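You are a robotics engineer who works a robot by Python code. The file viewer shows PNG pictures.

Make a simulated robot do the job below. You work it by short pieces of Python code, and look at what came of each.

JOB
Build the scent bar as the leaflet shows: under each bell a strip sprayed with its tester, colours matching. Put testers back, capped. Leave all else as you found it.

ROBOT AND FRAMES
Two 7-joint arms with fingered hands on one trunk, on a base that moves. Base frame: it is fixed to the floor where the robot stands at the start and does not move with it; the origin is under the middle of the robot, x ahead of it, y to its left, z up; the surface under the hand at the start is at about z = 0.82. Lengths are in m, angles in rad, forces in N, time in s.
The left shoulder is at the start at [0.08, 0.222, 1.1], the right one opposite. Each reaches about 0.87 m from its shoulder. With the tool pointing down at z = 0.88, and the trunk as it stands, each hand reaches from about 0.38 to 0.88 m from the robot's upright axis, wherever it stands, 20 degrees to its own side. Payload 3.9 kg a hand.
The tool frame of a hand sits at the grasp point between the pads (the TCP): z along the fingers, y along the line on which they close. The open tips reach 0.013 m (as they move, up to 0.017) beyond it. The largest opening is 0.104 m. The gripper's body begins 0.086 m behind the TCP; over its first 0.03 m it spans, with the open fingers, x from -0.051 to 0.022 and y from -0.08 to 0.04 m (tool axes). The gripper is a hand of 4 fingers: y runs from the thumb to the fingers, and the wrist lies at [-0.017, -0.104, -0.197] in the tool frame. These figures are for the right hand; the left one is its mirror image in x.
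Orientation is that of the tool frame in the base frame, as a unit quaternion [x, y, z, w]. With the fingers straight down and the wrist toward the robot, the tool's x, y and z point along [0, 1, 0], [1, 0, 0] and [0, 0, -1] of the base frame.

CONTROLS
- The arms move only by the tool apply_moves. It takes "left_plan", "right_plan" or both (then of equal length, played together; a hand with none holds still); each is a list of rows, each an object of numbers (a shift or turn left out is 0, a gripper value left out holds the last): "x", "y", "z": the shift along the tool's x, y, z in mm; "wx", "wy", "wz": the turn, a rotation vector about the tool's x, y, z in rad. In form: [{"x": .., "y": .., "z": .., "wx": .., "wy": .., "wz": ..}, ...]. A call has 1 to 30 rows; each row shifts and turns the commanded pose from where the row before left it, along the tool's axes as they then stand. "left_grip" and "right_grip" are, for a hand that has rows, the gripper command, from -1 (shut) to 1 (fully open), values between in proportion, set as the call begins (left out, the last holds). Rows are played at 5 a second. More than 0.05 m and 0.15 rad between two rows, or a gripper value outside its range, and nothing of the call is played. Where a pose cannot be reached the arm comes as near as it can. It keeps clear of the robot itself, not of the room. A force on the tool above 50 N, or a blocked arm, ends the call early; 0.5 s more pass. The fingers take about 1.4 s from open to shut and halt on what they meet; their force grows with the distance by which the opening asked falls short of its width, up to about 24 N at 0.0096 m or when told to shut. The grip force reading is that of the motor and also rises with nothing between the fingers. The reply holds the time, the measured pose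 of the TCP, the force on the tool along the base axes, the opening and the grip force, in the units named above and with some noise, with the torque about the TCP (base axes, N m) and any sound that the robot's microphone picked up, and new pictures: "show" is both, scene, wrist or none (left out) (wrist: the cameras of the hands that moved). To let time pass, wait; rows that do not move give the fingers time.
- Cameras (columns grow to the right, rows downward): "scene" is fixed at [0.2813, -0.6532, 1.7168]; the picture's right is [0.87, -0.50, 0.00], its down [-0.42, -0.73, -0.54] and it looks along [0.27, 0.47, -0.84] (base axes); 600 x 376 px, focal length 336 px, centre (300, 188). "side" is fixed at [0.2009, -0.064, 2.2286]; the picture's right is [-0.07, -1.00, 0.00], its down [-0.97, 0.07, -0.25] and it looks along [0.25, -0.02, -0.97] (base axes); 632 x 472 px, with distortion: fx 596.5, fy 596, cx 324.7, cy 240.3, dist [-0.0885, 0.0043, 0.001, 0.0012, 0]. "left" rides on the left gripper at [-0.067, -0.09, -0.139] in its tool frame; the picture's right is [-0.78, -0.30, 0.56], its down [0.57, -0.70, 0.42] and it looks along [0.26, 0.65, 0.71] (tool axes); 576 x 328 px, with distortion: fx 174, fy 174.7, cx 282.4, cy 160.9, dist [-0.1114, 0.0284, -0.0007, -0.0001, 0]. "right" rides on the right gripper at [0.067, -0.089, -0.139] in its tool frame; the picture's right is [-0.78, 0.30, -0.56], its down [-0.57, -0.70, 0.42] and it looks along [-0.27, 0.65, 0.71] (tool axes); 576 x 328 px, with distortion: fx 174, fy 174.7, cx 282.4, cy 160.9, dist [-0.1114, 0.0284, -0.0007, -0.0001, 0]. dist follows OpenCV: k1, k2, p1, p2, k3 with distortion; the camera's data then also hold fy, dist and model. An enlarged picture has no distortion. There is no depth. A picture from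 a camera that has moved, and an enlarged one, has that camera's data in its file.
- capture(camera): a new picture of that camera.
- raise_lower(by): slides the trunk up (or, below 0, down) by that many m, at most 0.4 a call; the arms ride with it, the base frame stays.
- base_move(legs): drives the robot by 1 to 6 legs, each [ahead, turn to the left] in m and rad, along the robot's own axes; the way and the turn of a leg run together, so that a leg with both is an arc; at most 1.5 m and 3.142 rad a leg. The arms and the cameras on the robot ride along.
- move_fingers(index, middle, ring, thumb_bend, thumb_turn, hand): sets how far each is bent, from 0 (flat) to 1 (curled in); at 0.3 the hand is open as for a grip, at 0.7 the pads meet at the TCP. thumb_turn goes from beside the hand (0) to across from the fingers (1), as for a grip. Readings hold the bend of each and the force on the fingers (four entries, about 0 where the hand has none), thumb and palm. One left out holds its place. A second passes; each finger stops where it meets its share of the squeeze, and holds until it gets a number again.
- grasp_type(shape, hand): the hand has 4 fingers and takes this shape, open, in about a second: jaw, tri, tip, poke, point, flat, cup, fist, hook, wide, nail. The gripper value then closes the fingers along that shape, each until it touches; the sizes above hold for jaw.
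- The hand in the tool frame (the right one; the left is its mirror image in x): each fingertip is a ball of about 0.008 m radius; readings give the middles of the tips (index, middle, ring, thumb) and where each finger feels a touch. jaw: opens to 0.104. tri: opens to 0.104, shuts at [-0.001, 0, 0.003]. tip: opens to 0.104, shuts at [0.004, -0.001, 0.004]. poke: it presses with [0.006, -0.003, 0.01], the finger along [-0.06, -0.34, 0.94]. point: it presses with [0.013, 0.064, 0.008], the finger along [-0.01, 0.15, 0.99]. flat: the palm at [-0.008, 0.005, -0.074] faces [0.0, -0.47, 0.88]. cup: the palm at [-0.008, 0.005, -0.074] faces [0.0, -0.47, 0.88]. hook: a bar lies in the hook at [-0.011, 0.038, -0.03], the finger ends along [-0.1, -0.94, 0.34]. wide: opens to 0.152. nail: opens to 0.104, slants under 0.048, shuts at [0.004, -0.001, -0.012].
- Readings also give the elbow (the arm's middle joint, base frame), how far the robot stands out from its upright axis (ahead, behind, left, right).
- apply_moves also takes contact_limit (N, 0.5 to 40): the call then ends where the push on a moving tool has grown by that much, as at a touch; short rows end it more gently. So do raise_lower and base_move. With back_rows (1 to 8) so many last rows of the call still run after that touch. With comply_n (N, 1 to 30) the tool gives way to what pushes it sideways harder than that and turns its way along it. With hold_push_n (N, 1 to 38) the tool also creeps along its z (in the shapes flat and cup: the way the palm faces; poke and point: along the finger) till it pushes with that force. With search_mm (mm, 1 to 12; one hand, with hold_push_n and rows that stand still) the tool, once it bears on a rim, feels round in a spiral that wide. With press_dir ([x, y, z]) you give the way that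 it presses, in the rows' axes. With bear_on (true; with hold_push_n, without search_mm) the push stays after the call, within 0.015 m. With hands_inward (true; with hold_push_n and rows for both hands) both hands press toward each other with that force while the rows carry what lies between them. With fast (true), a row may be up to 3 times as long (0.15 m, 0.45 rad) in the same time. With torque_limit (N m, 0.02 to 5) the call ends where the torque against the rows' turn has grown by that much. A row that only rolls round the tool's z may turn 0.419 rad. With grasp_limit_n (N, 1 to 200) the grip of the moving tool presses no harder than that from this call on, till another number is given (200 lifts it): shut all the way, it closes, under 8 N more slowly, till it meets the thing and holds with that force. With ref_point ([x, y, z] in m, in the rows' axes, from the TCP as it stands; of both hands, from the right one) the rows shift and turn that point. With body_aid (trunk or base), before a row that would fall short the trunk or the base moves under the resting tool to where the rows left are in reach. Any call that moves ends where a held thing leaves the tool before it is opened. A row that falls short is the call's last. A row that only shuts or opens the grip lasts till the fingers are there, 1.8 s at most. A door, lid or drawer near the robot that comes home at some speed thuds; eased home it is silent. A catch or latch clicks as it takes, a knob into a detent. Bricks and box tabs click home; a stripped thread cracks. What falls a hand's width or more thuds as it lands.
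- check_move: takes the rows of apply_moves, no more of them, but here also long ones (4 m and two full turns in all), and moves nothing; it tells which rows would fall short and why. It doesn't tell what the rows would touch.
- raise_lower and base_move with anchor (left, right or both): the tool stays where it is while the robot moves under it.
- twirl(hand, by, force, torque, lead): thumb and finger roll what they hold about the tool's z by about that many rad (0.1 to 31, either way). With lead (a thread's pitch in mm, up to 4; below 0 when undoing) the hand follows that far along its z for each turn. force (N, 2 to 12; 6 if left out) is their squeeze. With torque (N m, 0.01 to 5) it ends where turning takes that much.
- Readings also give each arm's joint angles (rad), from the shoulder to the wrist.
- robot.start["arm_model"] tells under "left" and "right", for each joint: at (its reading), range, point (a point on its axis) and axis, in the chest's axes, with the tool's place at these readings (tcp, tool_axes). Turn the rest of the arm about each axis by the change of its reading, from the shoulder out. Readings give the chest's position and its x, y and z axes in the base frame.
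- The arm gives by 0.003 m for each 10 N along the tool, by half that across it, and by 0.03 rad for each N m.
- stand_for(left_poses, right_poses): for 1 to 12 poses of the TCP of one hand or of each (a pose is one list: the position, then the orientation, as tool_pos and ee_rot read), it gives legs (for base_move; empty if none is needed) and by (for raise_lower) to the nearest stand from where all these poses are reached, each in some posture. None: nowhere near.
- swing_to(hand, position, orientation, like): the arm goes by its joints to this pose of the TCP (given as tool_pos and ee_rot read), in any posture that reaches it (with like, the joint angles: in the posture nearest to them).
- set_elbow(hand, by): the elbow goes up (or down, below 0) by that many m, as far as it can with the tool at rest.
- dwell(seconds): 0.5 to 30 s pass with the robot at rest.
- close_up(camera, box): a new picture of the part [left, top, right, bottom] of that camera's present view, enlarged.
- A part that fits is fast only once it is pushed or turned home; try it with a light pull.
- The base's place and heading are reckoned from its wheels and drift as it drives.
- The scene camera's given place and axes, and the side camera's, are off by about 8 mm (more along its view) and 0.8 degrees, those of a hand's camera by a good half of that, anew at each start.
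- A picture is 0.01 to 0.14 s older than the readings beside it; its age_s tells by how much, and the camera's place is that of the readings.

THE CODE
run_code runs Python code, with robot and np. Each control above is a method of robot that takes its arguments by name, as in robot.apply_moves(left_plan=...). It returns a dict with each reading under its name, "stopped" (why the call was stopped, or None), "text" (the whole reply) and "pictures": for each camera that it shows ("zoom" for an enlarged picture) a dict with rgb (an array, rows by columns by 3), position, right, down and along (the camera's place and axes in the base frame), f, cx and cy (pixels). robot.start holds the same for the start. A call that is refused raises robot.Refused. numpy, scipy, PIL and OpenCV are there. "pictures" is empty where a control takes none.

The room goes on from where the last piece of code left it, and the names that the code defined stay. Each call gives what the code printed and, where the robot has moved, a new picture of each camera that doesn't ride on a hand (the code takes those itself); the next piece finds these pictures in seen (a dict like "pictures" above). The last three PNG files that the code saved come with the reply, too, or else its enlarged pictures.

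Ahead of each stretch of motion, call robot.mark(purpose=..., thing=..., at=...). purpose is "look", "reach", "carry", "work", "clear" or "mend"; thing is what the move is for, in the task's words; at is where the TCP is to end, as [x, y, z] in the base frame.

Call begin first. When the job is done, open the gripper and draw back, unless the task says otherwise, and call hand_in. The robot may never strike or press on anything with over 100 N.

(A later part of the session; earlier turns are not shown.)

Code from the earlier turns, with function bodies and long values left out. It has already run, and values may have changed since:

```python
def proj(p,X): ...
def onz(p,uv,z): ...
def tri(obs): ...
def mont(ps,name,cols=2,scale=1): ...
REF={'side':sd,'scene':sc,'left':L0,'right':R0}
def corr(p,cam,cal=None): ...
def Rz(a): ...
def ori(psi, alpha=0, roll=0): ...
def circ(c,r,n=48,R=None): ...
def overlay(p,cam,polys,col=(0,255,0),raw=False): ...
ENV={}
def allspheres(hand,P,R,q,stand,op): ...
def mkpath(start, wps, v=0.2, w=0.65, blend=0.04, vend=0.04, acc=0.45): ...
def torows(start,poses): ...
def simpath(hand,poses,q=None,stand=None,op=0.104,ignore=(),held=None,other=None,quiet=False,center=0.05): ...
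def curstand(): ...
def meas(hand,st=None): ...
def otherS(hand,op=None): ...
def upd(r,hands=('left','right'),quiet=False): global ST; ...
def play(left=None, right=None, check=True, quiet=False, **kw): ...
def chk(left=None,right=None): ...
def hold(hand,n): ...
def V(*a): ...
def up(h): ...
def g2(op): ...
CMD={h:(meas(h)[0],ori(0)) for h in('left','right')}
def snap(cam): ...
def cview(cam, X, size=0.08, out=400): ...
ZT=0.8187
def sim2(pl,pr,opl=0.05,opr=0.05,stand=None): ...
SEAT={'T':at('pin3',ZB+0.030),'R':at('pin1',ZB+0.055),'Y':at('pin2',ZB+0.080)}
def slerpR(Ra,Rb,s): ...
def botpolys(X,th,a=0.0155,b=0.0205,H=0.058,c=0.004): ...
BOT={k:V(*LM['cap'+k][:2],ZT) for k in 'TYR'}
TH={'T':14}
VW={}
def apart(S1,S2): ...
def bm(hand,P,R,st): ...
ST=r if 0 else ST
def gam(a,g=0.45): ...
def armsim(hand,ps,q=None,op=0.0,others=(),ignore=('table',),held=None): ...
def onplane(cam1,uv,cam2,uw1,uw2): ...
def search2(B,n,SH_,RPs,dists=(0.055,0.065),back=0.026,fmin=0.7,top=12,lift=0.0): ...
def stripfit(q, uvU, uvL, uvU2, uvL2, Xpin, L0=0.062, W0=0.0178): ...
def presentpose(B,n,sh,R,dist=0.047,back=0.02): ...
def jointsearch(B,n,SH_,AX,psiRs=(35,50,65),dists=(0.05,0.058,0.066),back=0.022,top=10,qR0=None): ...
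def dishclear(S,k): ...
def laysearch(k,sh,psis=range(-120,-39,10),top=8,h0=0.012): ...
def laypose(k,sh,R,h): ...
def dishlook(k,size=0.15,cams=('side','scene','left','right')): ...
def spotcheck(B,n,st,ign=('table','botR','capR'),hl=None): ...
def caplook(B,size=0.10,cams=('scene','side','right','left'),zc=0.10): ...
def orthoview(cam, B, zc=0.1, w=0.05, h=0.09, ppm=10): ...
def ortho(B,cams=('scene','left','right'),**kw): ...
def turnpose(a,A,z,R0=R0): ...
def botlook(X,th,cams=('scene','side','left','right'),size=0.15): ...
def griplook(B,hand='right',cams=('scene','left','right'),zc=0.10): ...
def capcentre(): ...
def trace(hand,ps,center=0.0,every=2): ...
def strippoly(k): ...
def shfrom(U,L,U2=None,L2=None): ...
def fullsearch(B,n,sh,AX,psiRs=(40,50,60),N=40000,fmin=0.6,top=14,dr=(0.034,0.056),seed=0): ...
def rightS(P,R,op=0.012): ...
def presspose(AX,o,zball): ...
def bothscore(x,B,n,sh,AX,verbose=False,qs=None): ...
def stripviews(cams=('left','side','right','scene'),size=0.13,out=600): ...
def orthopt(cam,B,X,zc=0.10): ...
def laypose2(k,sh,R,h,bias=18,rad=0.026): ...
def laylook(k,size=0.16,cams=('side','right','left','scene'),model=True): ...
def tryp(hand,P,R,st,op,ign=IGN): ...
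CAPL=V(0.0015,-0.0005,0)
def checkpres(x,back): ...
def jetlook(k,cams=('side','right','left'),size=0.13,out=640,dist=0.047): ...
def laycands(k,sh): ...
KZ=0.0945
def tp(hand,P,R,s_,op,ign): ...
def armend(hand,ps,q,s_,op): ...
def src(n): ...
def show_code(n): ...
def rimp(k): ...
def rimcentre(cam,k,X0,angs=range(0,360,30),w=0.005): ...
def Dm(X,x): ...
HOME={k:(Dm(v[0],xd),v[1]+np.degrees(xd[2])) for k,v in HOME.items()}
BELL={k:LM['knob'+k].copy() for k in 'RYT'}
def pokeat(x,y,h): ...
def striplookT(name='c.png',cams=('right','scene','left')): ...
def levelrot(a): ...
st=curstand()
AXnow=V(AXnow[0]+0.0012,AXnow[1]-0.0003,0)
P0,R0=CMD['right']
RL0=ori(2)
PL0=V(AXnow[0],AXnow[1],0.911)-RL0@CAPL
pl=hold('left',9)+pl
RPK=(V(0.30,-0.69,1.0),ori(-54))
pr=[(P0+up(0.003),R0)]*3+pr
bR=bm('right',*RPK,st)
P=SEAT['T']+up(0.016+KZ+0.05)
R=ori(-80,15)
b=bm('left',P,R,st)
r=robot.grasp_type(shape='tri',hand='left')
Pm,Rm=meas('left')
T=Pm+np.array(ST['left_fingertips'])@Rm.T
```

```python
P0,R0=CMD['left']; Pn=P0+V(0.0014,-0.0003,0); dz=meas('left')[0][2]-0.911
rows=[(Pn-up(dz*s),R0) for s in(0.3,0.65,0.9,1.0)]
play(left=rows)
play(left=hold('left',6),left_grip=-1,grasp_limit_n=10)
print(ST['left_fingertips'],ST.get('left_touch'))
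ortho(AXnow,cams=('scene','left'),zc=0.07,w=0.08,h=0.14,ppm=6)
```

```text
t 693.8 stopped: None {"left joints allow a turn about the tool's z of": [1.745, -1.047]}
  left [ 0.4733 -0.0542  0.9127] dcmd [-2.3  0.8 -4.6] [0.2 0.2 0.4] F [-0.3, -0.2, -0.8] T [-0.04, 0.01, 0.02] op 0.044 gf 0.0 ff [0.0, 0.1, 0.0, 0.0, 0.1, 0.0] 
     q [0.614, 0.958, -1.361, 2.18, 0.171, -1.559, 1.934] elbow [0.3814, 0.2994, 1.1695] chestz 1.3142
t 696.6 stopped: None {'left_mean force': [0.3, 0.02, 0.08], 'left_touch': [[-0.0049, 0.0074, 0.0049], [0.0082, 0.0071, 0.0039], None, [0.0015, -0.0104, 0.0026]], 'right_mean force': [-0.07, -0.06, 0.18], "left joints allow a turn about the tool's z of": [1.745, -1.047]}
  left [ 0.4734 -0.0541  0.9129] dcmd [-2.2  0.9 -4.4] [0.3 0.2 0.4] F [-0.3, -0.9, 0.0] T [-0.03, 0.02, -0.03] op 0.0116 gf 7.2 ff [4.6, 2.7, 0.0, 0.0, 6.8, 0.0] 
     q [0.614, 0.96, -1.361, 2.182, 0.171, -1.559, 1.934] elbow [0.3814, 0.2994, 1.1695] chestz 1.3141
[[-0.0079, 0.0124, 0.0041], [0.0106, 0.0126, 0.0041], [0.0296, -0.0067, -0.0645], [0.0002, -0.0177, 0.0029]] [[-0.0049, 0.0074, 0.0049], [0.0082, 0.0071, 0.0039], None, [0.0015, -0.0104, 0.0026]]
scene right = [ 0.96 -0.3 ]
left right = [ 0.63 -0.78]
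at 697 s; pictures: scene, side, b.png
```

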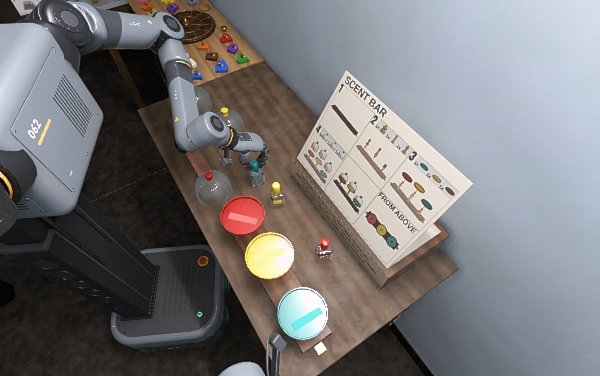

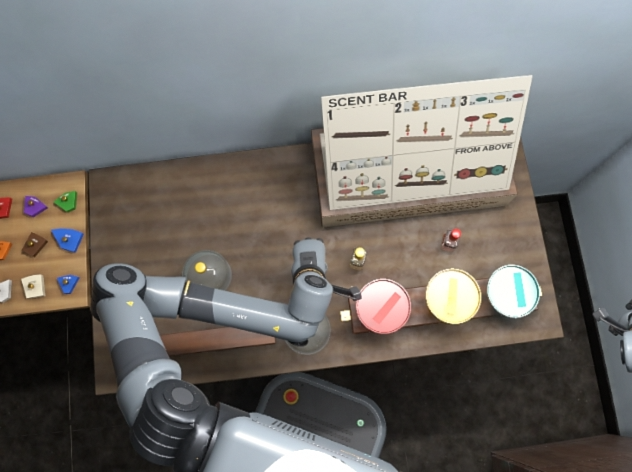

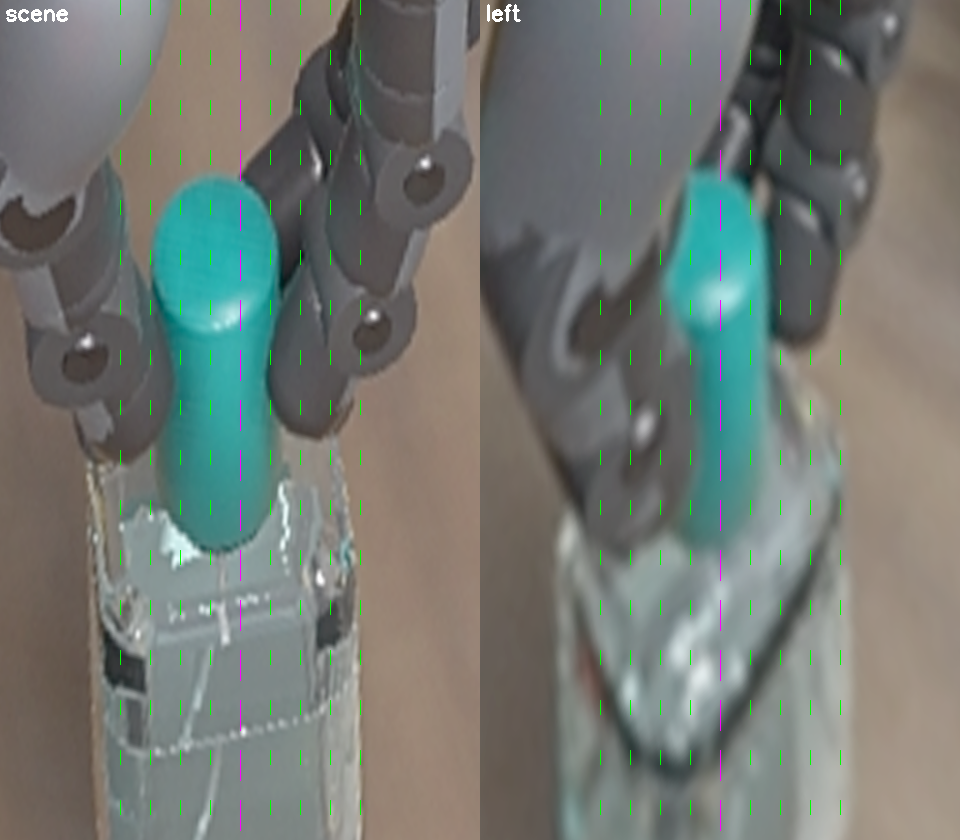

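```python
P0,R0=CMD['left']; Pm,Rm=meas('left'); offm=Pm-P0
capT=V(0.0015,-0.002,0)
dpsi=HOME['T'][1]-TH['T']; print(dpsi)
R1=Rz(np.radians(dpsi))@R0
PH=V(HOME['T'][0][0]+0.003,HOME['T'][0][1]-0.001,Pm[2])-R1@capT; PH[2]=Pm[2]; PH=PH-offm
ps=mkpath(CMD['left'],[(P0+up(0.03),R0),((P0+PH)/2+up(0.04),slerpR(R0,R1,0.55)),(PH+up(0.03),R1),(PH+up(0.012),R1)],v=0.15,w=0.55,blend=0.025,vend=0.03)
botS=(np.array([capT+V(0,0,z) for z in(0.045,0.07)]),np.full(2,0.026))
simpath('left',ps,op=0.02,held=botS,ignore=('table','botT','capT')); chk(left=ps+[(PH,R1)])
robot.mark(purpose='carry',thing='teal tester',at=(PH+offm).round(4).tolist())
play(left=ps)
print(ST['left_fingertips'],ST.get('left_touch'))
ims=[]
for cam in('scene','side','left'):
    snap(cam); X=HOME['T'][0]; v=cview(cam,X+up(0.06),0.15,600); VW['p',cam]=v; w_=dict(v); w_['rgb']=gam(v['rgb'],0.7)
    ims.append(overlay(w_,cam,botpolys(X+up(0.012),HOME['T'][1])))
mont(ims,'c.png',3,1)
```

```text
-66.16610075196996
left rows 15 ikerr 0.000 margin 0.24 self 0.146 dq 0.49 elbowz 1.18 [(30, 'wall', 14, 'hand')] q [ 0.76  1.37 -1.11  1.36  2.12 -0.68 -0.91]
check: every row is in reach
t 700.1 stopped: None {'left_touch': [[-0.0051, 0.0071, 0.0043], [0.0082, 0.0082, 0.0042], None, [-0.0004, -0.011, 0.0033]], "left joints allow a turn about the tool's z of": [0.873, -0.175]}
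  left [0.7057 0.1742 0.9248] dcmd [-5.7  2.3 -4.5] [0.4 0.3 0.4] F [1.0, 0.4, -0.6] T [0.03, 0.01, 0.03] op 0.0119 gf 10.0 ff [6.1, 4.5, 0.0, 0.1, 9.4, 0.0] 
     q [0.85, 1.405, -1.262, 1.386, 2.204, -0.628, -0.93] elbow [0.3833, 0.357, 1.2995] chestz 1.3118
[[-0.0076, 0.0114, 0.0038], [0.0109, 0.0121, 0.0043], [0.0305, -0.004, -0.0641], [-0.0003, -0.0171, 0.0034]] [[-0.0051, 0.0071, 0.0043], [0.0082, 0.0082, 0.0042], None, [-0.0004, -0.011, 0.0033]]
at 700 s; pictures: scene, side, c.png
```

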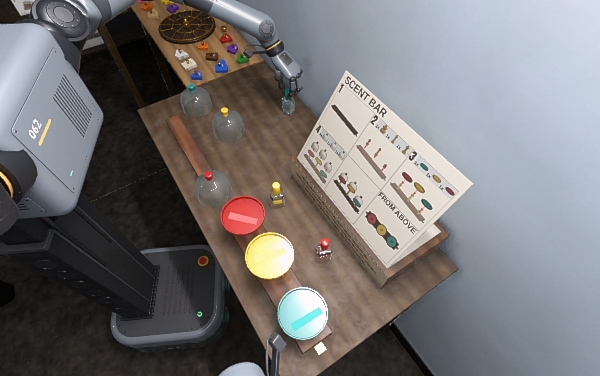

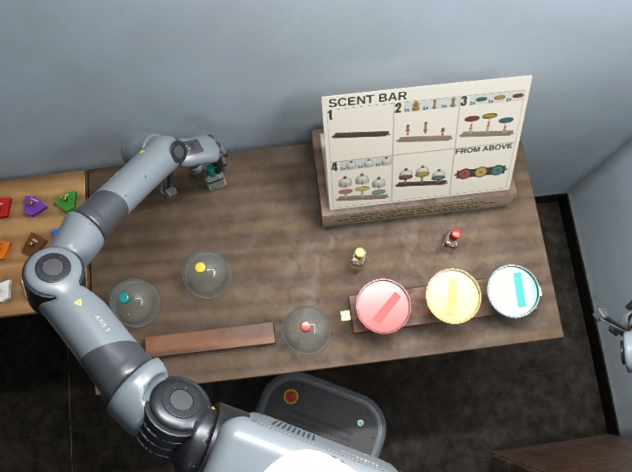

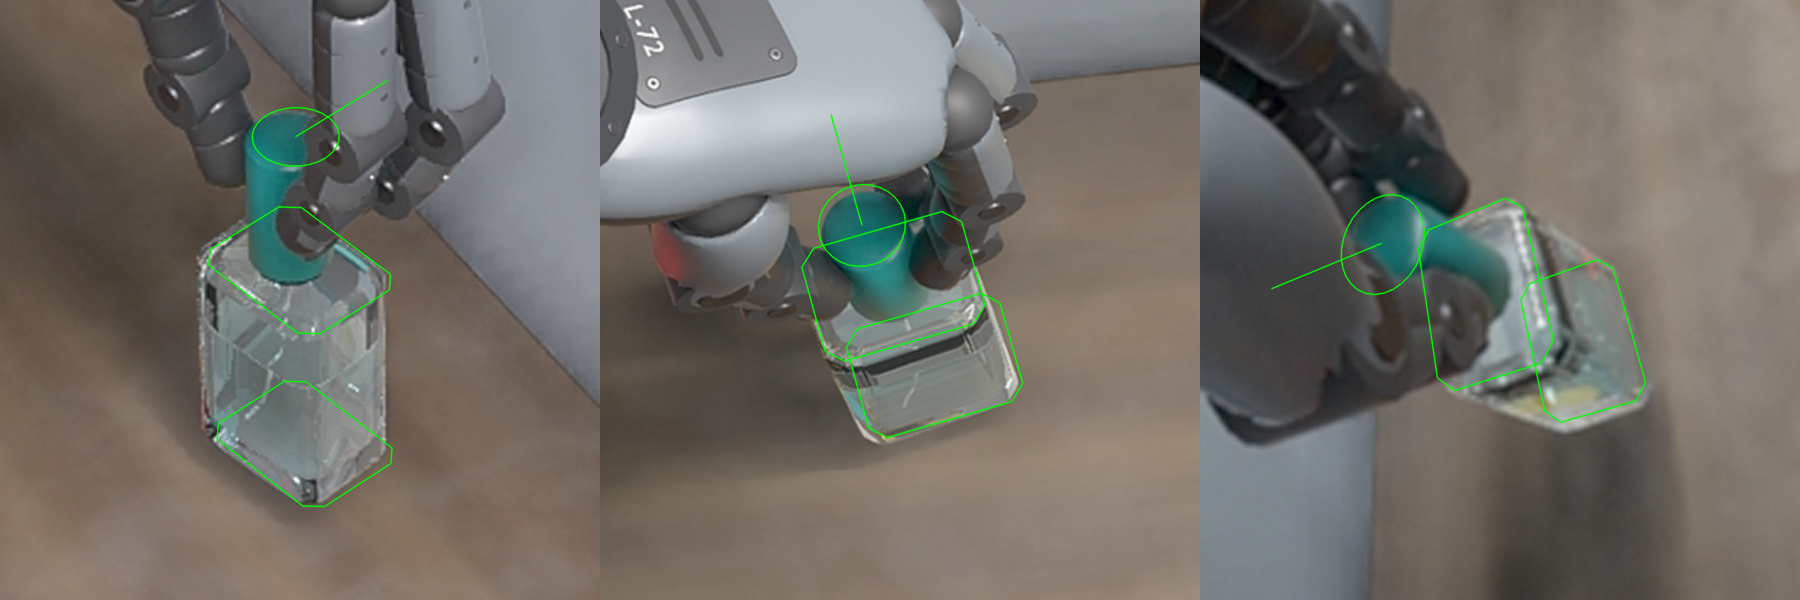

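```python
P0,R0=CMD['left']; Pn=P0+V(0.0012,-0.0005,0)
play(left=[(Pn-up(h),R0) for h in(0.004,0.008,0.0105,0.0125,0.0145)],contact_limit=3)
if ST['stopped']: CMD['left']=meas('left')
ims=[]
for k in 'TYR':
    for cam in('scene','side'):
        snap(cam); X=BELL[k]; v=cview(cam,X-up(0.045),0.16,600); VW['b',k,cam]=v; w_=dict(v); w_['rgb']=gam(v['rgb'],0.7)
        ims.append(overlay(w_,cam,[circ(X-up(0.001),0.012,24),circ(V(X[0],X[1],ZT),0.0545,48)]))
mont([ims[i] for i in(0,2,4,1,3,5)],'c.png',3,1)
print([(k,ENV[k]) for k in('bellT','knobT')])
```

```text
t 701.5 stopped: None {'left_touch': [[-0.0052, 0.0071, 0.0047], [0.008, 0.0076, 0.003], None, [0.0003, -0.0106, 0.0034]], "left joints allow a turn about the tool's z of": [0.873, -0.175]}
  left [0.7096 0.1749 0.9122] dcmd [-3.   3.5 -2.6] [0.3 0.2 0.7] F [0.0, 1.1, 1.3] T [-0.02, 0.02, 0.0] op 0.012 gf 9.8 ff [6.1, 4.4, 0.0, 0.0, 9.8, 0.0] 
     q [0.834, 1.37, -1.251, 1.342, 2.204, -0.627, -0.953] elbow [0.3869, 0.3528, 1.2922] chestz 1.3119
[('bellT', ('cyl', array([0.414 , 0.3725]), 0.055, 0.8187, 0.8936999999999999)), ('knobT', ('cyl', array([0.414 , 0.3725]), 0.012, 0.8187, np.float64(0.9214078547184956)))]
at 702 s; pictures: scene, side, c.png
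```

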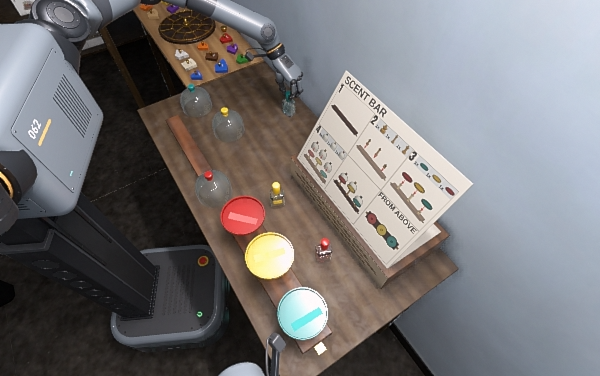

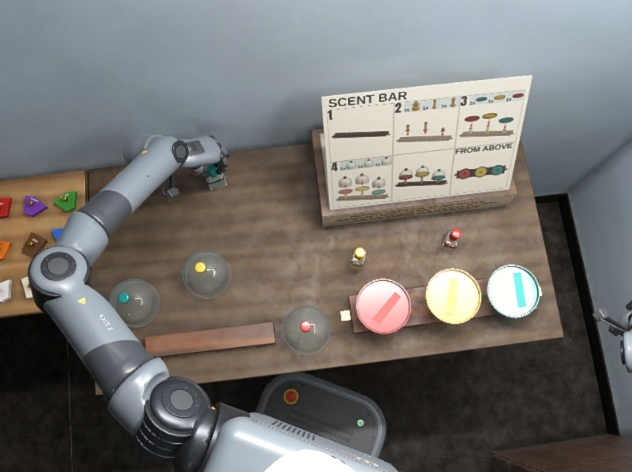

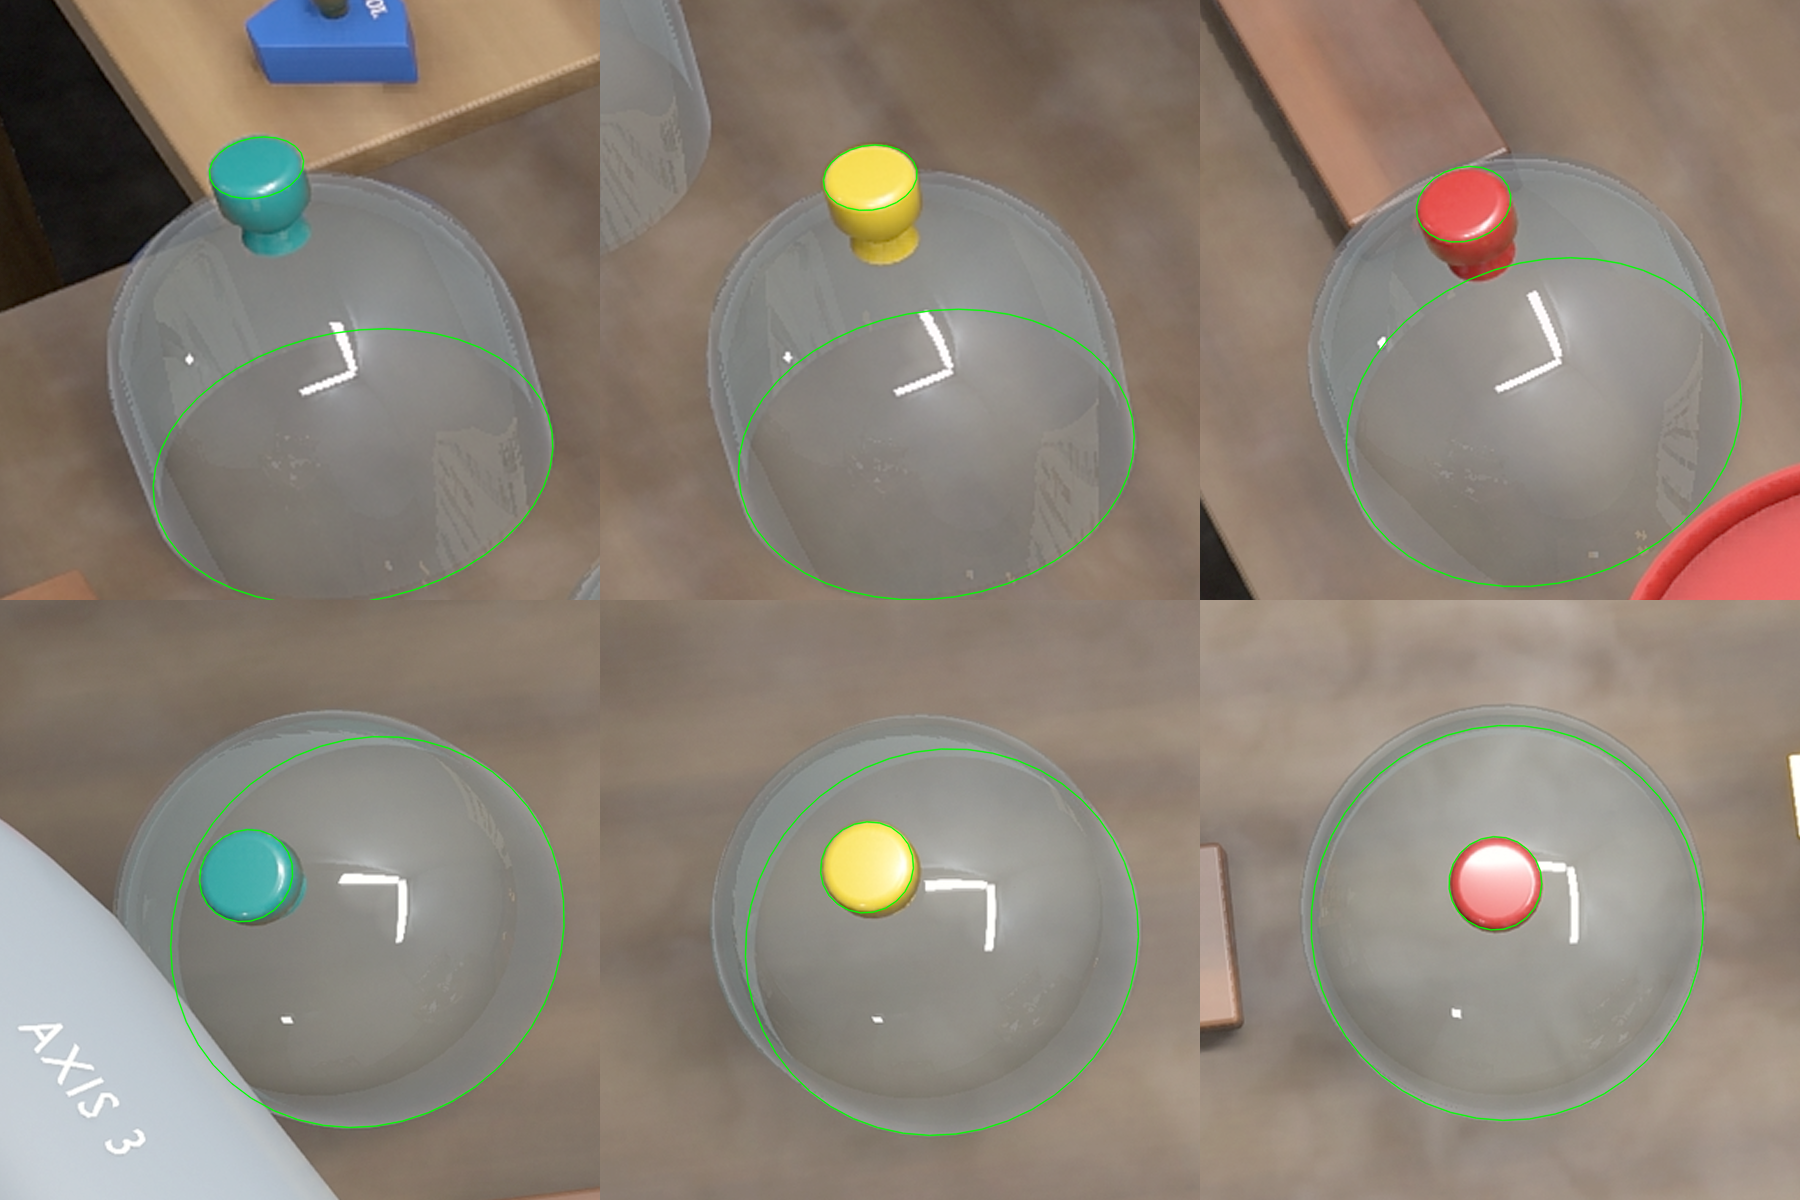

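```python
st=curstand(); BOT['T']=HOME['T'][0].copy(); TH['T']=HOME['T'][1]
print(ENV['botT'],ENV['capT'])
ENV['botT']=('cyl',BOT['T'][:2].copy(),0.026,ZT,ZT+0.06); ENV['capT']=('cyl',BOT['T'][:2].copy(),0.0105,ZT,0.9185)
KZ=0.098
for k in 'TYR':
    for al in(0,10):
        s=''
        for psi in(-100,-85,-70,-55,-40,-25,-10,5):
            t=tryp('left',V(*BELL[k][:2],ZT+KZ),ori(psi,al),st,0.046,('table','knob'+k,'bell'+k))
            s+=' %d:%s'%(psi,'--' if t is None else '%.2f/%.0f'%(t[0],t[1]*1000))
        print('pick',k,al,s)
        s=''
        for psi in(-100,-85,-70,-55,-40,-25,-10,5):
            t=tryp('left',SEAT[k]+up(0.016+KZ),ori(psi,al),st,0.046,('table',))
            s+=' %d:%s'%(psi,'--' if t is None else '%.2f/%.0f'%(t[0],t[1]*1000))
        print('place',k,al,s)
```

```text
('cyl', array([ 0.4742, -0.0545]), 0.025, 0.8187, 0.8817) ('cyl', array([ 0.4742, -0.0545]), 0.009, 0.8187, 0.9147)
pick T 0  -100:0.57/74 -85:0.52/74 -70:0.47/77 -55:0.43/82 -40:0.42/87 -25:0.45/86 -10:0.44/82 5:0.08/80
place T 0  -100:0.20/61 -85:0.30/60 -70:0.30/62 -55:0.24/65 -40:0.15/70 -25:-- -10:-- 5:--
pick T 10  -100:0.66/68 -85:0.60/67 -70:0.54/71 -55:0.50/78 -40:0.40/87 -25:0.42/82 -10:0.38/78 5:0.11/76
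place T 10  -100:0.38/60 -85:0.41/59 -70:0.38/60 -55:0.31/63 -40:0.21/69 -25:0.05/72 -10:-- 5:--
pick Y 0  -100:0.78/94 -85:0.65/90 -70:0.43/89 -55:0.28/90 -40:0.23/94 -25:0.32/100 -10:0.22/107 5:0.16/105
place Y 0  -100:0.75/77 -85:0.70/77 -70:0.67/77 -55:0.68/77 -40:0.68/77 -25:0.62/77 -10:0.52/77 5:0.48/77
pick Y 10  -100:0.81/90 -85:0.60/86 -70:0.41/84 -55:0.29/85 -40:0.20/91 -25:0.35/98 -10:0.26/106 5:0.20/104
place Y 10  -100:0.67/72 -85:0.62/72 -70:0.61/72 -55:0.63/72 -40:0.58/72 -25:0.39/72 -10:0.27/72 5:0.22/72
pick R 0  -100:0.36/66 -85:0.28/66 -70:0.19/66 -55:0.03/67 -40:0.04/71 -25:0.08/78 -10:-- 5:--
place R 0  -100:0.31/75 -85:0.23/76 -70:0.20/75 -55:0.20/76 -40:0.23/77 -25:0.27/77 -10:0.26/77 5:0.25/77
pick R 10  -100:0.39/73 -85:0.32/74 -70:0.23/74 -55:0.09/73 -40:0.09/76 -25:-- -10:-- 5:--
place R 10  -100:0.41/72 -85:0.38/72 -70:0.17/72 -55:0.19/72 -40:0.25/72 -25:0.33/72 -10:0.04/72 5:0.18/72
at 702 s; pictures: none, as the robot has not moved
```

```python
P0,R0=CMD['left']; offm=meas('left')[0]-P0; print(offm)
KNL=V(0.0015,-0.0015,0.004)
def knobpose(X,R,z): return V(X[0],X[1],z-0.004)-R@KNL
Rb=ori(-78,4); Pk=knobpose(BELL['T'],Rb,ZT+KZ); Pd=knobpose(SEAT['T'],Rb,SEAT['T'][2]+0.016+KZ)
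pa=[(P0,R0)]*3+mkpath(CMD['left'],[(P0+up(0.05),R0),(V(0.56,0.29,0.99),slerpR(R0,Rb,0.5)),(Pk+up(0.055)-offm,Rb),(Pk+up(0.028)-offm,Rb)],v=0.2,w=0.6,blend=0.03)
pb=mkpath((Pk,Rb),[(Pk+up(0.06),Rb),(V(0.46,0.20,1.065),Rb),(V(0.46,-0.10,1.085),Rb),(V(0.40,-0.40,1.085),Rb),(Pd+up(0.075),Rb),(Pd+up(0.025),Rb)],v=0.22,w=0.6,blend=0.05)
def bellS(R):
    X=[KNL+R.T@V(0.05*np.cos(a),0.05*np.sin(a),z) for a in np.linspace(0,6.28,13)[:-1] for z in(-0.089,-0.05)]
    return np.array(X),np.full(len(X),0.005)
o=simpath('left',pa+[(Pk,Rb)],op=0.046,ignore=('capT','botT'))
simpath('left',pa+[(Pk,Rb)]+pb,op=0.03,ignore=('capT','botT','table','bellT','knobT'))
simpath('left',pb,q=o['q'] if isinstance(o,dict) and 'q' in o else None,op=0.03,held=bellS(Rb),ignore=('table','bellT','knobT'),other=otherS('left'))
chk(left=pa+[(Pk,Rb)]+pb+[(Pd,Rb)])
```

```text
[-0.003   0.0035 -0.0026]
left rows 17 ikerr 0.000 margin 0.03 self 0.173 dq 0.57 elbowz 1.28 [(10, 'bellT', 16, 'hand'), (10, 'knobT', 16, 'hand'), (28, 'wall', 0, 'hand')] q [ 1.57  2.2  -2.49  1.78  2.81 -0.82 -2.07]
left rows 43 ikerr 0.337 margin 0.03 self 0.138 dq 0.81 elbowz 1.28 [(28, 'wall', 0, 'hand')] q [-1.12  2.54  1.    2.31  0.37 -0.17  1.59]
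left rows 26 ikerr 0.337 margin 0.03 self 0.138 dq 1.09 elbowz 1.40 [(15, 'dishT', 25, 'held'), (16, 'knobY', 4, 'held'), (21, 'bellY', 3, 'held'), (27, 'rail', 0, 'held'), (28, 'dishY', 22, 'held')] q [-1.12  2.54  1.    2.31  0.37 -0.17  1.59]
check: left hand would fall short: row 23, 24, 25, 26, 27, 28, 29, 30 (row 23: joint 1, 2 at its end (1 is at the shoulder); short by 0.086 m and 0.0 rad; another posture of the arm reaches the last pose; with body_aid the robot looks for a place from which the rows are in reach)
at 702 s; pictures: scene, side
```

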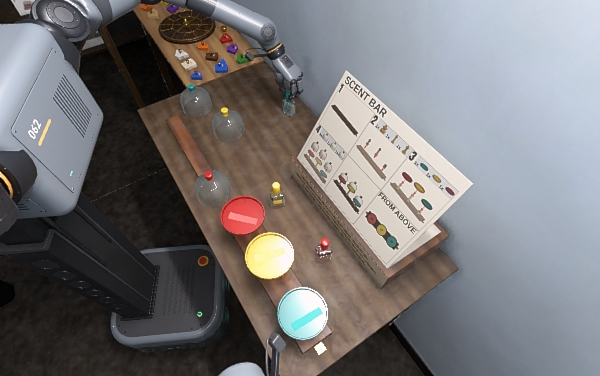

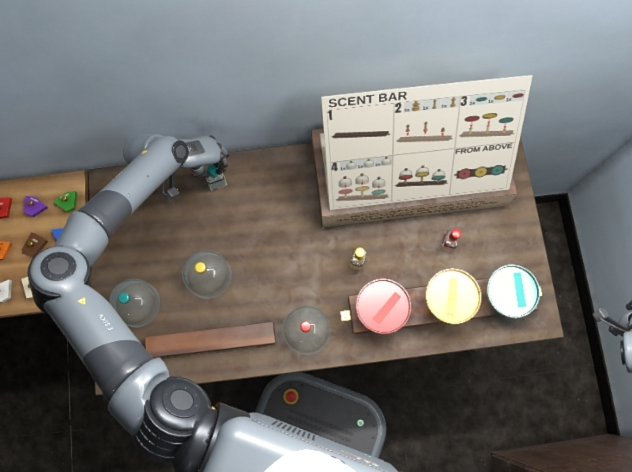

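```python
def chkres(hand,ps,start=None):
    n=len(ps); idx=sorted(set(np.round(np.linspace(0,n-1,min(n,30))).astype(int)))
    c=robot.check_move(**{hand+'_plan':torows(start or CMD[hand],[ps[i] for i in idx])})
    return c
def chain(k,psi1,psi2,al,start=None):
    R1=ori(psi1,al); R2=ori(psi2,al); Pk=knobpose(BELL[k],R1,ZT+KZ); Pd=knobpose(SEAT[k],R2,SEAT[k][2]+0.016+KZ)
    pa=mkpath(CMD['left'],[(P0+up(0.05),R0),(V(0.56,0.29,0.99),slerpR(R0,R1,0.5)),(Pk+up(0.055),R1),(Pk,R1)],v=0.2,w=0.6,blend=0.03)
    pb=mkpath((Pk,R1),[(Pk+up(0.07),R1),(V(0.46,0.20,1.065),slerpR(R1,R2,0.15)),(V(0.46,-0.10,1.085),slerpR(R1,R2,0.55)),(V(0.40,-0.40,1.085),slerpR(R1,R2,0.95)),(Pd+up(0.075),R2),(Pd,R2)],v=0.22,w=0.6,blend=0.05)
    return pa,pb
for al in(0,12,22):
  for psi1 in(-10,-25,-40,-55):
    pa,pb=chain('T',psi1,-78,al); c=chkres('left',pa+pb)
    print(al,psi1,c['text'][:170].replace('\n',' '))
print([k for k in c.keys()])
```

```text
0 -10 left hand would fall short: row 13, 14, 15, 16, 17, 18, 19, 20, 21, 22, 23, 24, 25, 26, 27, 28, 29, 30 (row 13: joint 4, 5 at its end (1 is at the shoulder); short by 0.0
0 -25 left hand would fall short: row 14, 15, 16, 17, 18, 19, 20, 21, 22, 23, 24, 25, 26, 27, 28, 29, 30 (row 14: joint 2, 4, 5 at its end (1 is at the shoulder); short by 0.02
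0 -40 left hand would fall short: row 15, 16, 17, 18, 19, 20, 21, 22, 23, 24, 25, 26, 27, 28, 29, 30 (row 15: joint 2, 4, 5 at its end (1 is at the shoulder); short by 0.007 m 
0 -55 left hand would fall short: row 17, 18, 19, 20, 21, 22, 23, 24, 25, 26, 27, 28, 29, 30 (row 17: joint 4, 5 at its end (1 is at the shoulder); short by 0.032 m and 0.017 r
12 -10 left hand would fall short: row 13, 14, 15, 16, 17, 18, 19, 20, 21, 22, 23, 24, 25, 26, 27, 28, 29, 30 (row 13: joint 2, 4 at its end (1 is at the shoulder); short by 0.0
12 -25 left hand would fall short: row 13, 14, 15, 16, 17, 18, 19, 20, 21, 22, 23, 24, 25, 26, 27, 28, 29, 30 (row 13: joint 4 at its end (1 is at the shoulder); short by 0.008 
12 -40 left hand would fall short: row 15, 16, 17, 18, 19, 20, 21, 22, 23, 24, 25, 26, 27, 28, 29, 30 (row 15: joint 1, 4 at its end (1 is at the shoulder); short by 0.034 m and
12 -55 left hand would fall short: row 16, 17, 18, 19, 20, 21, 22, 23, 24, 25, 26, 27, 28, 29, 30 (row 16: joint 4, 5 at its end (1 is at the shoulder); short by 0.007 m and 0.0
22 -10 left hand would fall short: row 13, 14, 15, 16, 17, 18, 19, 20, 21, 22, 23, 24, 25, 26, 27, 28, 29, 30 (row 13: joint 2, 4 at its end (1 is at the shoulder); short by 0.0
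22 -25 left hand would fall short: row 14, 15, 16, 17, 18, 19, 20, 21, 22, 23, 24, 25, 26, 27, 28, 29, 30 (row 14: joint 1, 4 at its end (1 is at the shoulder); short by 0.034 m
22 -40 left hand would fall short: row 15, 16, 17, 18, 19, 20, 21, 22, 23, 24, 25, 26, 27, 28, 29, 30 (row 15: joint 1, 4 at its end (1 is at the shoulder); short by 0.012 m and
22 -55 left hand would fall short: row 16, 17, 18, 19, 20, 21, 22, 23, 24, 25, 26, 27, 28, 29 (row 16: joint 1, 4 at its end (1 is at the shoulder); short by 0.007 m and 0.0 rad
['stopped', 'text', 'left hand would fall short', 'left fingertips at the last pose, as now bent (base frame)', 'pictures']
at 702 s; pictures: scene, side
```

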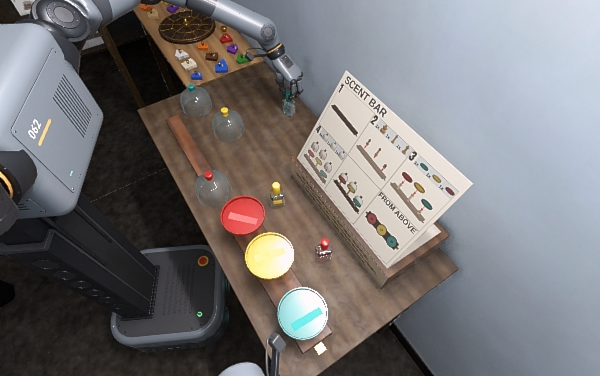

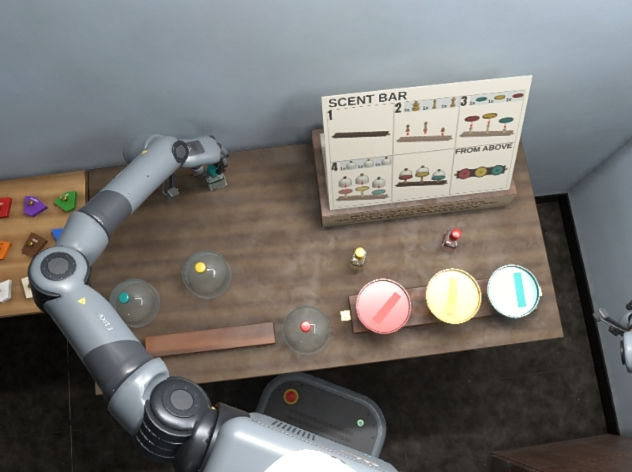

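```python
def chain(k,psi1,psi2,al,xm=0.58):
    R1=ori(psi1,al); R2=ori(psi2,al); Pk=knobpose(BELL[k],R1,ZT+KZ); Pd=knobpose(SEAT[k],R2,SEAT[k][2]+0.016+KZ)
    pa=mkpath(CMD['left'],[(P0+up(0.05),R0),(V(0.56,0.29,0.985),slerpR(R0,R1,0.5)),(Pk+up(0.05),R1),(Pk,R1)],v=0.2,w=0.6,blend=0.03)
    pb=mkpath((Pk,R1),[(Pk+up(0.03),R1),(V(0.51,0.345,1.0),R1),(V(xm,0.20,1.04),slerpR(R1,R2,0.2)),(V(xm-0.03,0.0,1.06),slerpR(R1,R2,0.5)),(V(0.47,-0.22,1.075),slerpR(R1,R2,0.8)),(V(0.40,-0.43,1.075),R2),(Pd+up(0.07),R2),(Pd,R2)],v=0.22,w=0.6,blend=0.04)
    return pa,pb
for al in(0,8):
  for psi1 in(-45,-60,-75):
    pa,pb=chain('T',psi1,-78,al); c=chkres('left',pa+pb)
    print(al,psi1,c['text'][:200].replace('\n',' '))
    simpath('left',pa+pb,op=0.03,ignore=('capT','botT','table','bellT','knobT'))
```

```text
0 -45 every row is in reach left fingertips at the last pose, as now bent (base frame): [[0.384, -0.514, 0.97], [0.403, -0.511, 0.971], [0.418, -0.492, 1.039], [0.386, -0.485, 0.972]]
left rows 42 ikerr 0.000 margin 0.07 self 0.053 dq 0.29 elbowz 1.24 [(28, 'wall', 0, 'hand')] q [ 1.39 -0.12 -1.45  0.91  1.07 -0.75  0.53]
0 -60 every row is in reach left fingertips at the last pose, as now bent (base frame): [[0.384, -0.515, 0.97], [0.403, -0.512, 0.971], [0.418, -0.492, 1.038], [0.386, -0.486, 0.972]]
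left rows 42 ikerr 0.000 margin 0.05 self 0.054 dq 0.31 elbowz 1.25 [(28, 'wall', 0, 'hand')] q [ 1.42 -0.12 -1.49  0.92  1.11 -0.72  0.55]
0 -75 every row is in reach left fingertips at the last pose, as now bent (base frame): [[0.385, -0.515, 0.97], [0.404, -0.512, 0.971], [0.419, -0.492, 1.038], [0.387, -0.486, 0.971]]
left rows 42 ikerr 0.000 margin 0.04 self 0.055 dq 0.33 elbowz 1.25 [(28, 'wall', 0, 'hand')] q [ 1.43 -0.11 -1.51  0.92  1.13 -0.71  0.56]
8 -45 every row is in reach left fingertips at the last pose, as now bent (base frame): [[0.384, -0.514, 0.972], [0.403, -0.511, 0.973], [0.416, -0.483, 1.038], [0.386, -0.486, 0.969]]
left rows 42 ikerr 0.000 margin 0.03 self 0.061 dq 0.42 elbowz 1.23 [(28, 'wall', 0, 'hand')] q [ 1.3  -0.02 -1.47  1.08  0.81 -0.64  0.73]
8 -60 every row is in reach left fingertips at the last pose, as now bent (base frame): [[0.384, -0.514, 0.972], [0.403, -0.511, 0.973], [0.416, -0.483, 1.037], [0.386, -0.485, 0.969]]
left rows 42 ikerr 0.001 margin 0.03 self 0.063 dq 0.45 elbowz 1.24 [(28, 'wall', 0, 'hand')] q [ 1.34 -0.01 -1.52  1.08  0.84 -0.61  0.77]
8 -75 every row is in reach left fingertips at the last pose, as now bent (base frame): [[0.385, -0.515, 0.972], [0.403, -0.511, 0.973], [0.417, -0.483, 1.037], [0.386, -0.486, 0.969]]
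left rows 42 ikerr 0.006 margin 0.03 self 0.064 dq 0.48 elbowz 1.24 [(28, 'wall', 0, 'hand')] q [ 1.36 -0.01 -1.55  1.08  0.85 -0.6   0.79]
at 702 s; pictures: scene, side
```

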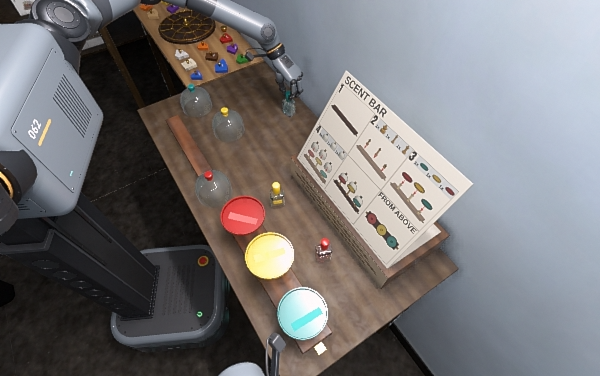

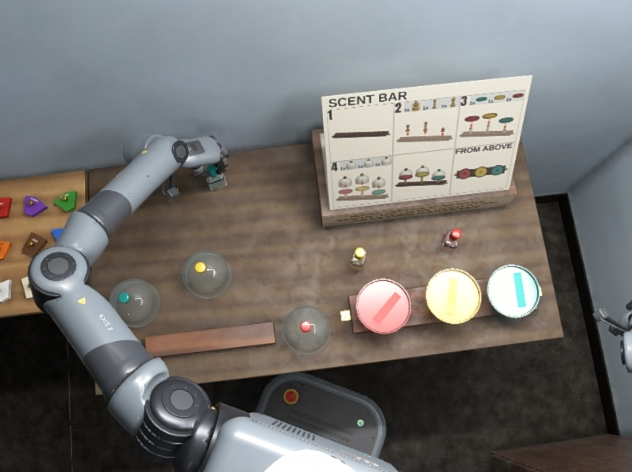

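```python
Rb=ori(-45,0); Pk=knobpose(BELL['T'],Rb,ZT+KZ); print(Pk)
offm=V(-0.003,0.002,-0.0035)
pa=[(P0,R0)]*3+mkpath(CMD['left'],[(P0+up(0.05),R0),(V(0.56,0.29,0.985),slerpR(R0,Rb,0.5)),(Pk+up(0.055)-offm,Rb),(Pk+up(0.026)-offm,Rb)],v=0.2,w=0.6,blend=0.03)
simpath('left',pa,op=0.048,ignore=('capT','botT')); chk(left=pa)
robot.mark(purpose='reach',thing='teal bell',at=Pk.round(4).tolist())
play(left=pa,left_grip=g2(0.048))
def knoblook(k,cams=('scene','left','side'),name='c.png',size=0.10):
    ims=[]; Pm,Rm=meas('left'); T=Pm+np.array(ST['left_fingertips'])@Rm.T
    for cam in cams:
        snap(cam); X=BELL[k]; v=cview(cam,X+up(0.004),size,600); VW['p',cam]=v; w_=dict(v); w_['rgb']=gam(v['rgb'],0.7)
        q=corr(v,cam); pol=[circ(X-up(0.001),0.012,24)]
        for i in(0,1,3):
            d=T[i]-q['position']; d/=np.linalg.norm(d); a=np.cross(d,V(0,0,1)); a/=np.linalg.norm(a); b=np.cross(d,a)
            pol.append(np.array([T[i]+0.008*(a*np.cos(t)+b*np.sin(t)) for t in np.linspace(0,2*np.pi,25)]))
        ims.append(overlay(w_,cam,pol))
    mont(ims,name,3,1)
knoblook('T'); Pm,Rm=meas('left'); print(Pm+Rm@KNL-BELL['T'])
```

```text
[0.4139 0.3706 0.9167]
left rows 16 ikerr 0.000 margin 0.07 self 0.158 dq 0.30 elbowz 1.28 [(19, 'knobT', 15, 'hand'), (28, 'wall', 0, 'hand')] q [ 1.3   2.43 -2.21  2.13  2.6  -0.39 -1.44]
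check: every row is in reach
t 706.4 stopped: None {"left joints allow a turn about the tool's z of": [3.142, -0.698]}
  left [0.4109 0.3687 0.944 ] dcmd [-6.   0.1 -2.2] [0.5 0.2 0.3] F [-0.5, 0.4, 0.5] T [0.0, 0.02, 0.05] op 0.0471 gf 0.1 ff [0.0, 0.0, 0.0, 0.1, 0.1, 0.0] 
     q [1.227, 2.412, -2.175, 2.129, 2.704, -0.361, -1.527] elbow [0.1546, 0.4375, 1.429] chestz 1.3146
[-0.0031 -0.0019  0.0186]
at 706 s; pictures: scene, side, c.png
```

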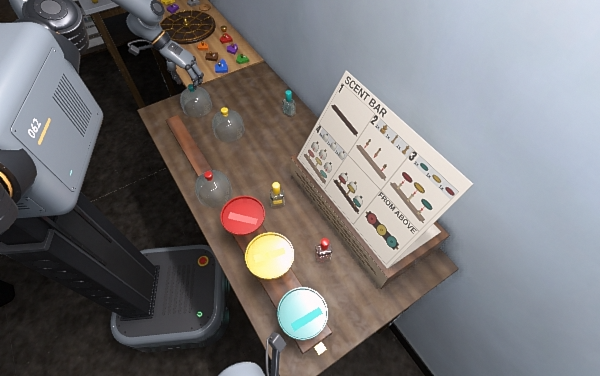

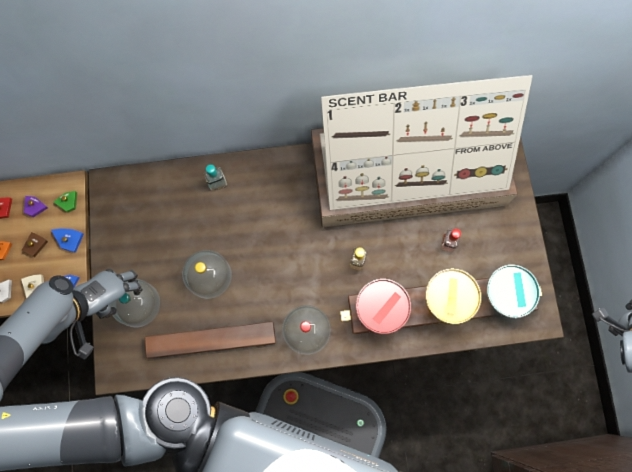

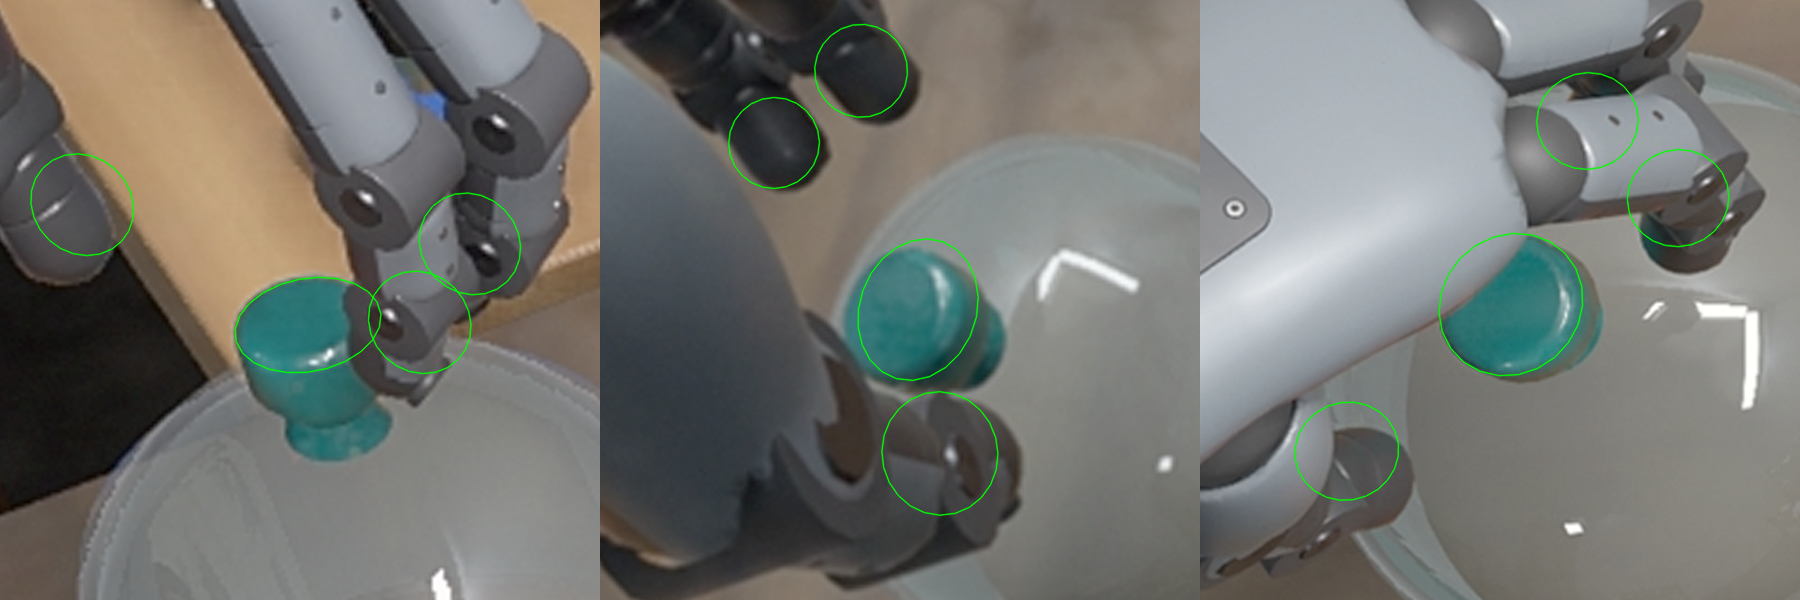

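```python
Pm,Rm=meas('left'); T=Pm+np.array(ST['left_fingertips'])@Rm.T
ql=corr(VW['p','left'],'left'); qs=corr(VW['p','scene'],'scene'); qd=corr(VW['p','side'],'side')
print('knob by left cam',(onz(ql,(901-600,312),0.9208)-BELL['T']).round(4))
for i,uv in((1,(779-600,148)),(0,(869-600,77))): print('left tip',i,(onz(ql,uv,T[i][2])-T[i]).round(4))
for i,a,b in((3,(60,232),(1360-1200,478)),(0,(398,352),(1688-1200,227))):
    X=tri([(qs,a),(qd,b)]); X=X[0] if isinstance(X,tuple) else X; print(i,(X-T[i]).round(4))
```

```text
knob by left cam [ 0.0023  0.0015 -0.0006]
left tip 1 [-0.0017  0.0008  0.    ]
left tip 0 [-0.0023  0.0009  0.    ]
3 [-0.0046 -0.0014 -0.0027]
0 [-0.0046 -0.0006 -0.0038]
at 706 s; pictures: none, as the robot has not moved
```

```python
P0,R0=CMD['left']; Pn=P0+V(0.0075,0.0028,0); dz=meas('left')[0][2]-0.918
rows=[(P0+(Pn-P0)*0.7-up(dz*0.15),R0)]+[(Pn-up(dz*s),R0) for s in(0.45,0.75,0.93,1.0)]
play(left=rows)
play(left=hold('left',6),left_grip=-1,grasp_limit_n=11)
print(ST['left_fingertips'],ST.get('left_touch'))
knoblook('T')
```

```text
t 707.7 stopped: None {"left joints allow a turn about the tool's z of": [3.142, -0.698]}
  left [0.4179 0.3727 0.9188] dcmd [-6.5  1.3 -1.4] [0.5 0.2 0.3] F [0.0, -0.6, -0.5] T [-0.02, 0.03, -0.01] op 0.0471 gf 0.0 ff [0.0, 0.0, 0.0, 0.0, 0.0, 0.1] 
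     q [1.365, 2.337, -2.328, 2.039, 2.74, -0.342, -1.59] elbow [0.1673, 0.4411, 1.4094] chestz 1.3146
t 710.1 stopped: None {'left_mean force': [-0.28, 0.07, 0.43], 'left_touch': [[-0.0043, 0.0071, 0.0053], [0.0088, 0.0067, 0.0046], None, [0.0009, -0.0144, 0.0049]], 'right_mean force': [-0.01, 0.1, -0.09], "left joints allow a turn about the tool's z of": [3.142, -0.698]}
  left [0.4177 0.3727 0.9191] dcmd [-6.7  1.3 -1.1] [0.5 0.2 0.3] F [-0.8, 0.6, -0.2] T [-0.01, 0.01, 0.03] op 0.0113 gf 7.6 ff [5.8, 2.9, 0.0, 0.1, 8.9, 0.1] 
     q [1.365, 2.337, -2.328, 2.039, 2.74, -0.344, -1.59] elbow [0.1673, 0.4411, 1.4094] chestz 1.3146
[[-0.0084, 0.0106, 0.0048], [0.011, 0.013, 0.0038], [0.0303, -0.0053, -0.0626], [0.0008, -0.0212, 0.0022]] [[-0.0043, 0.0071, 0.0053], [0.0088, 0.0067, 0.0046], None, [0.0009, -0.0144, 0.0049]]
at 710 s; pictures: scene, side, c.png
```

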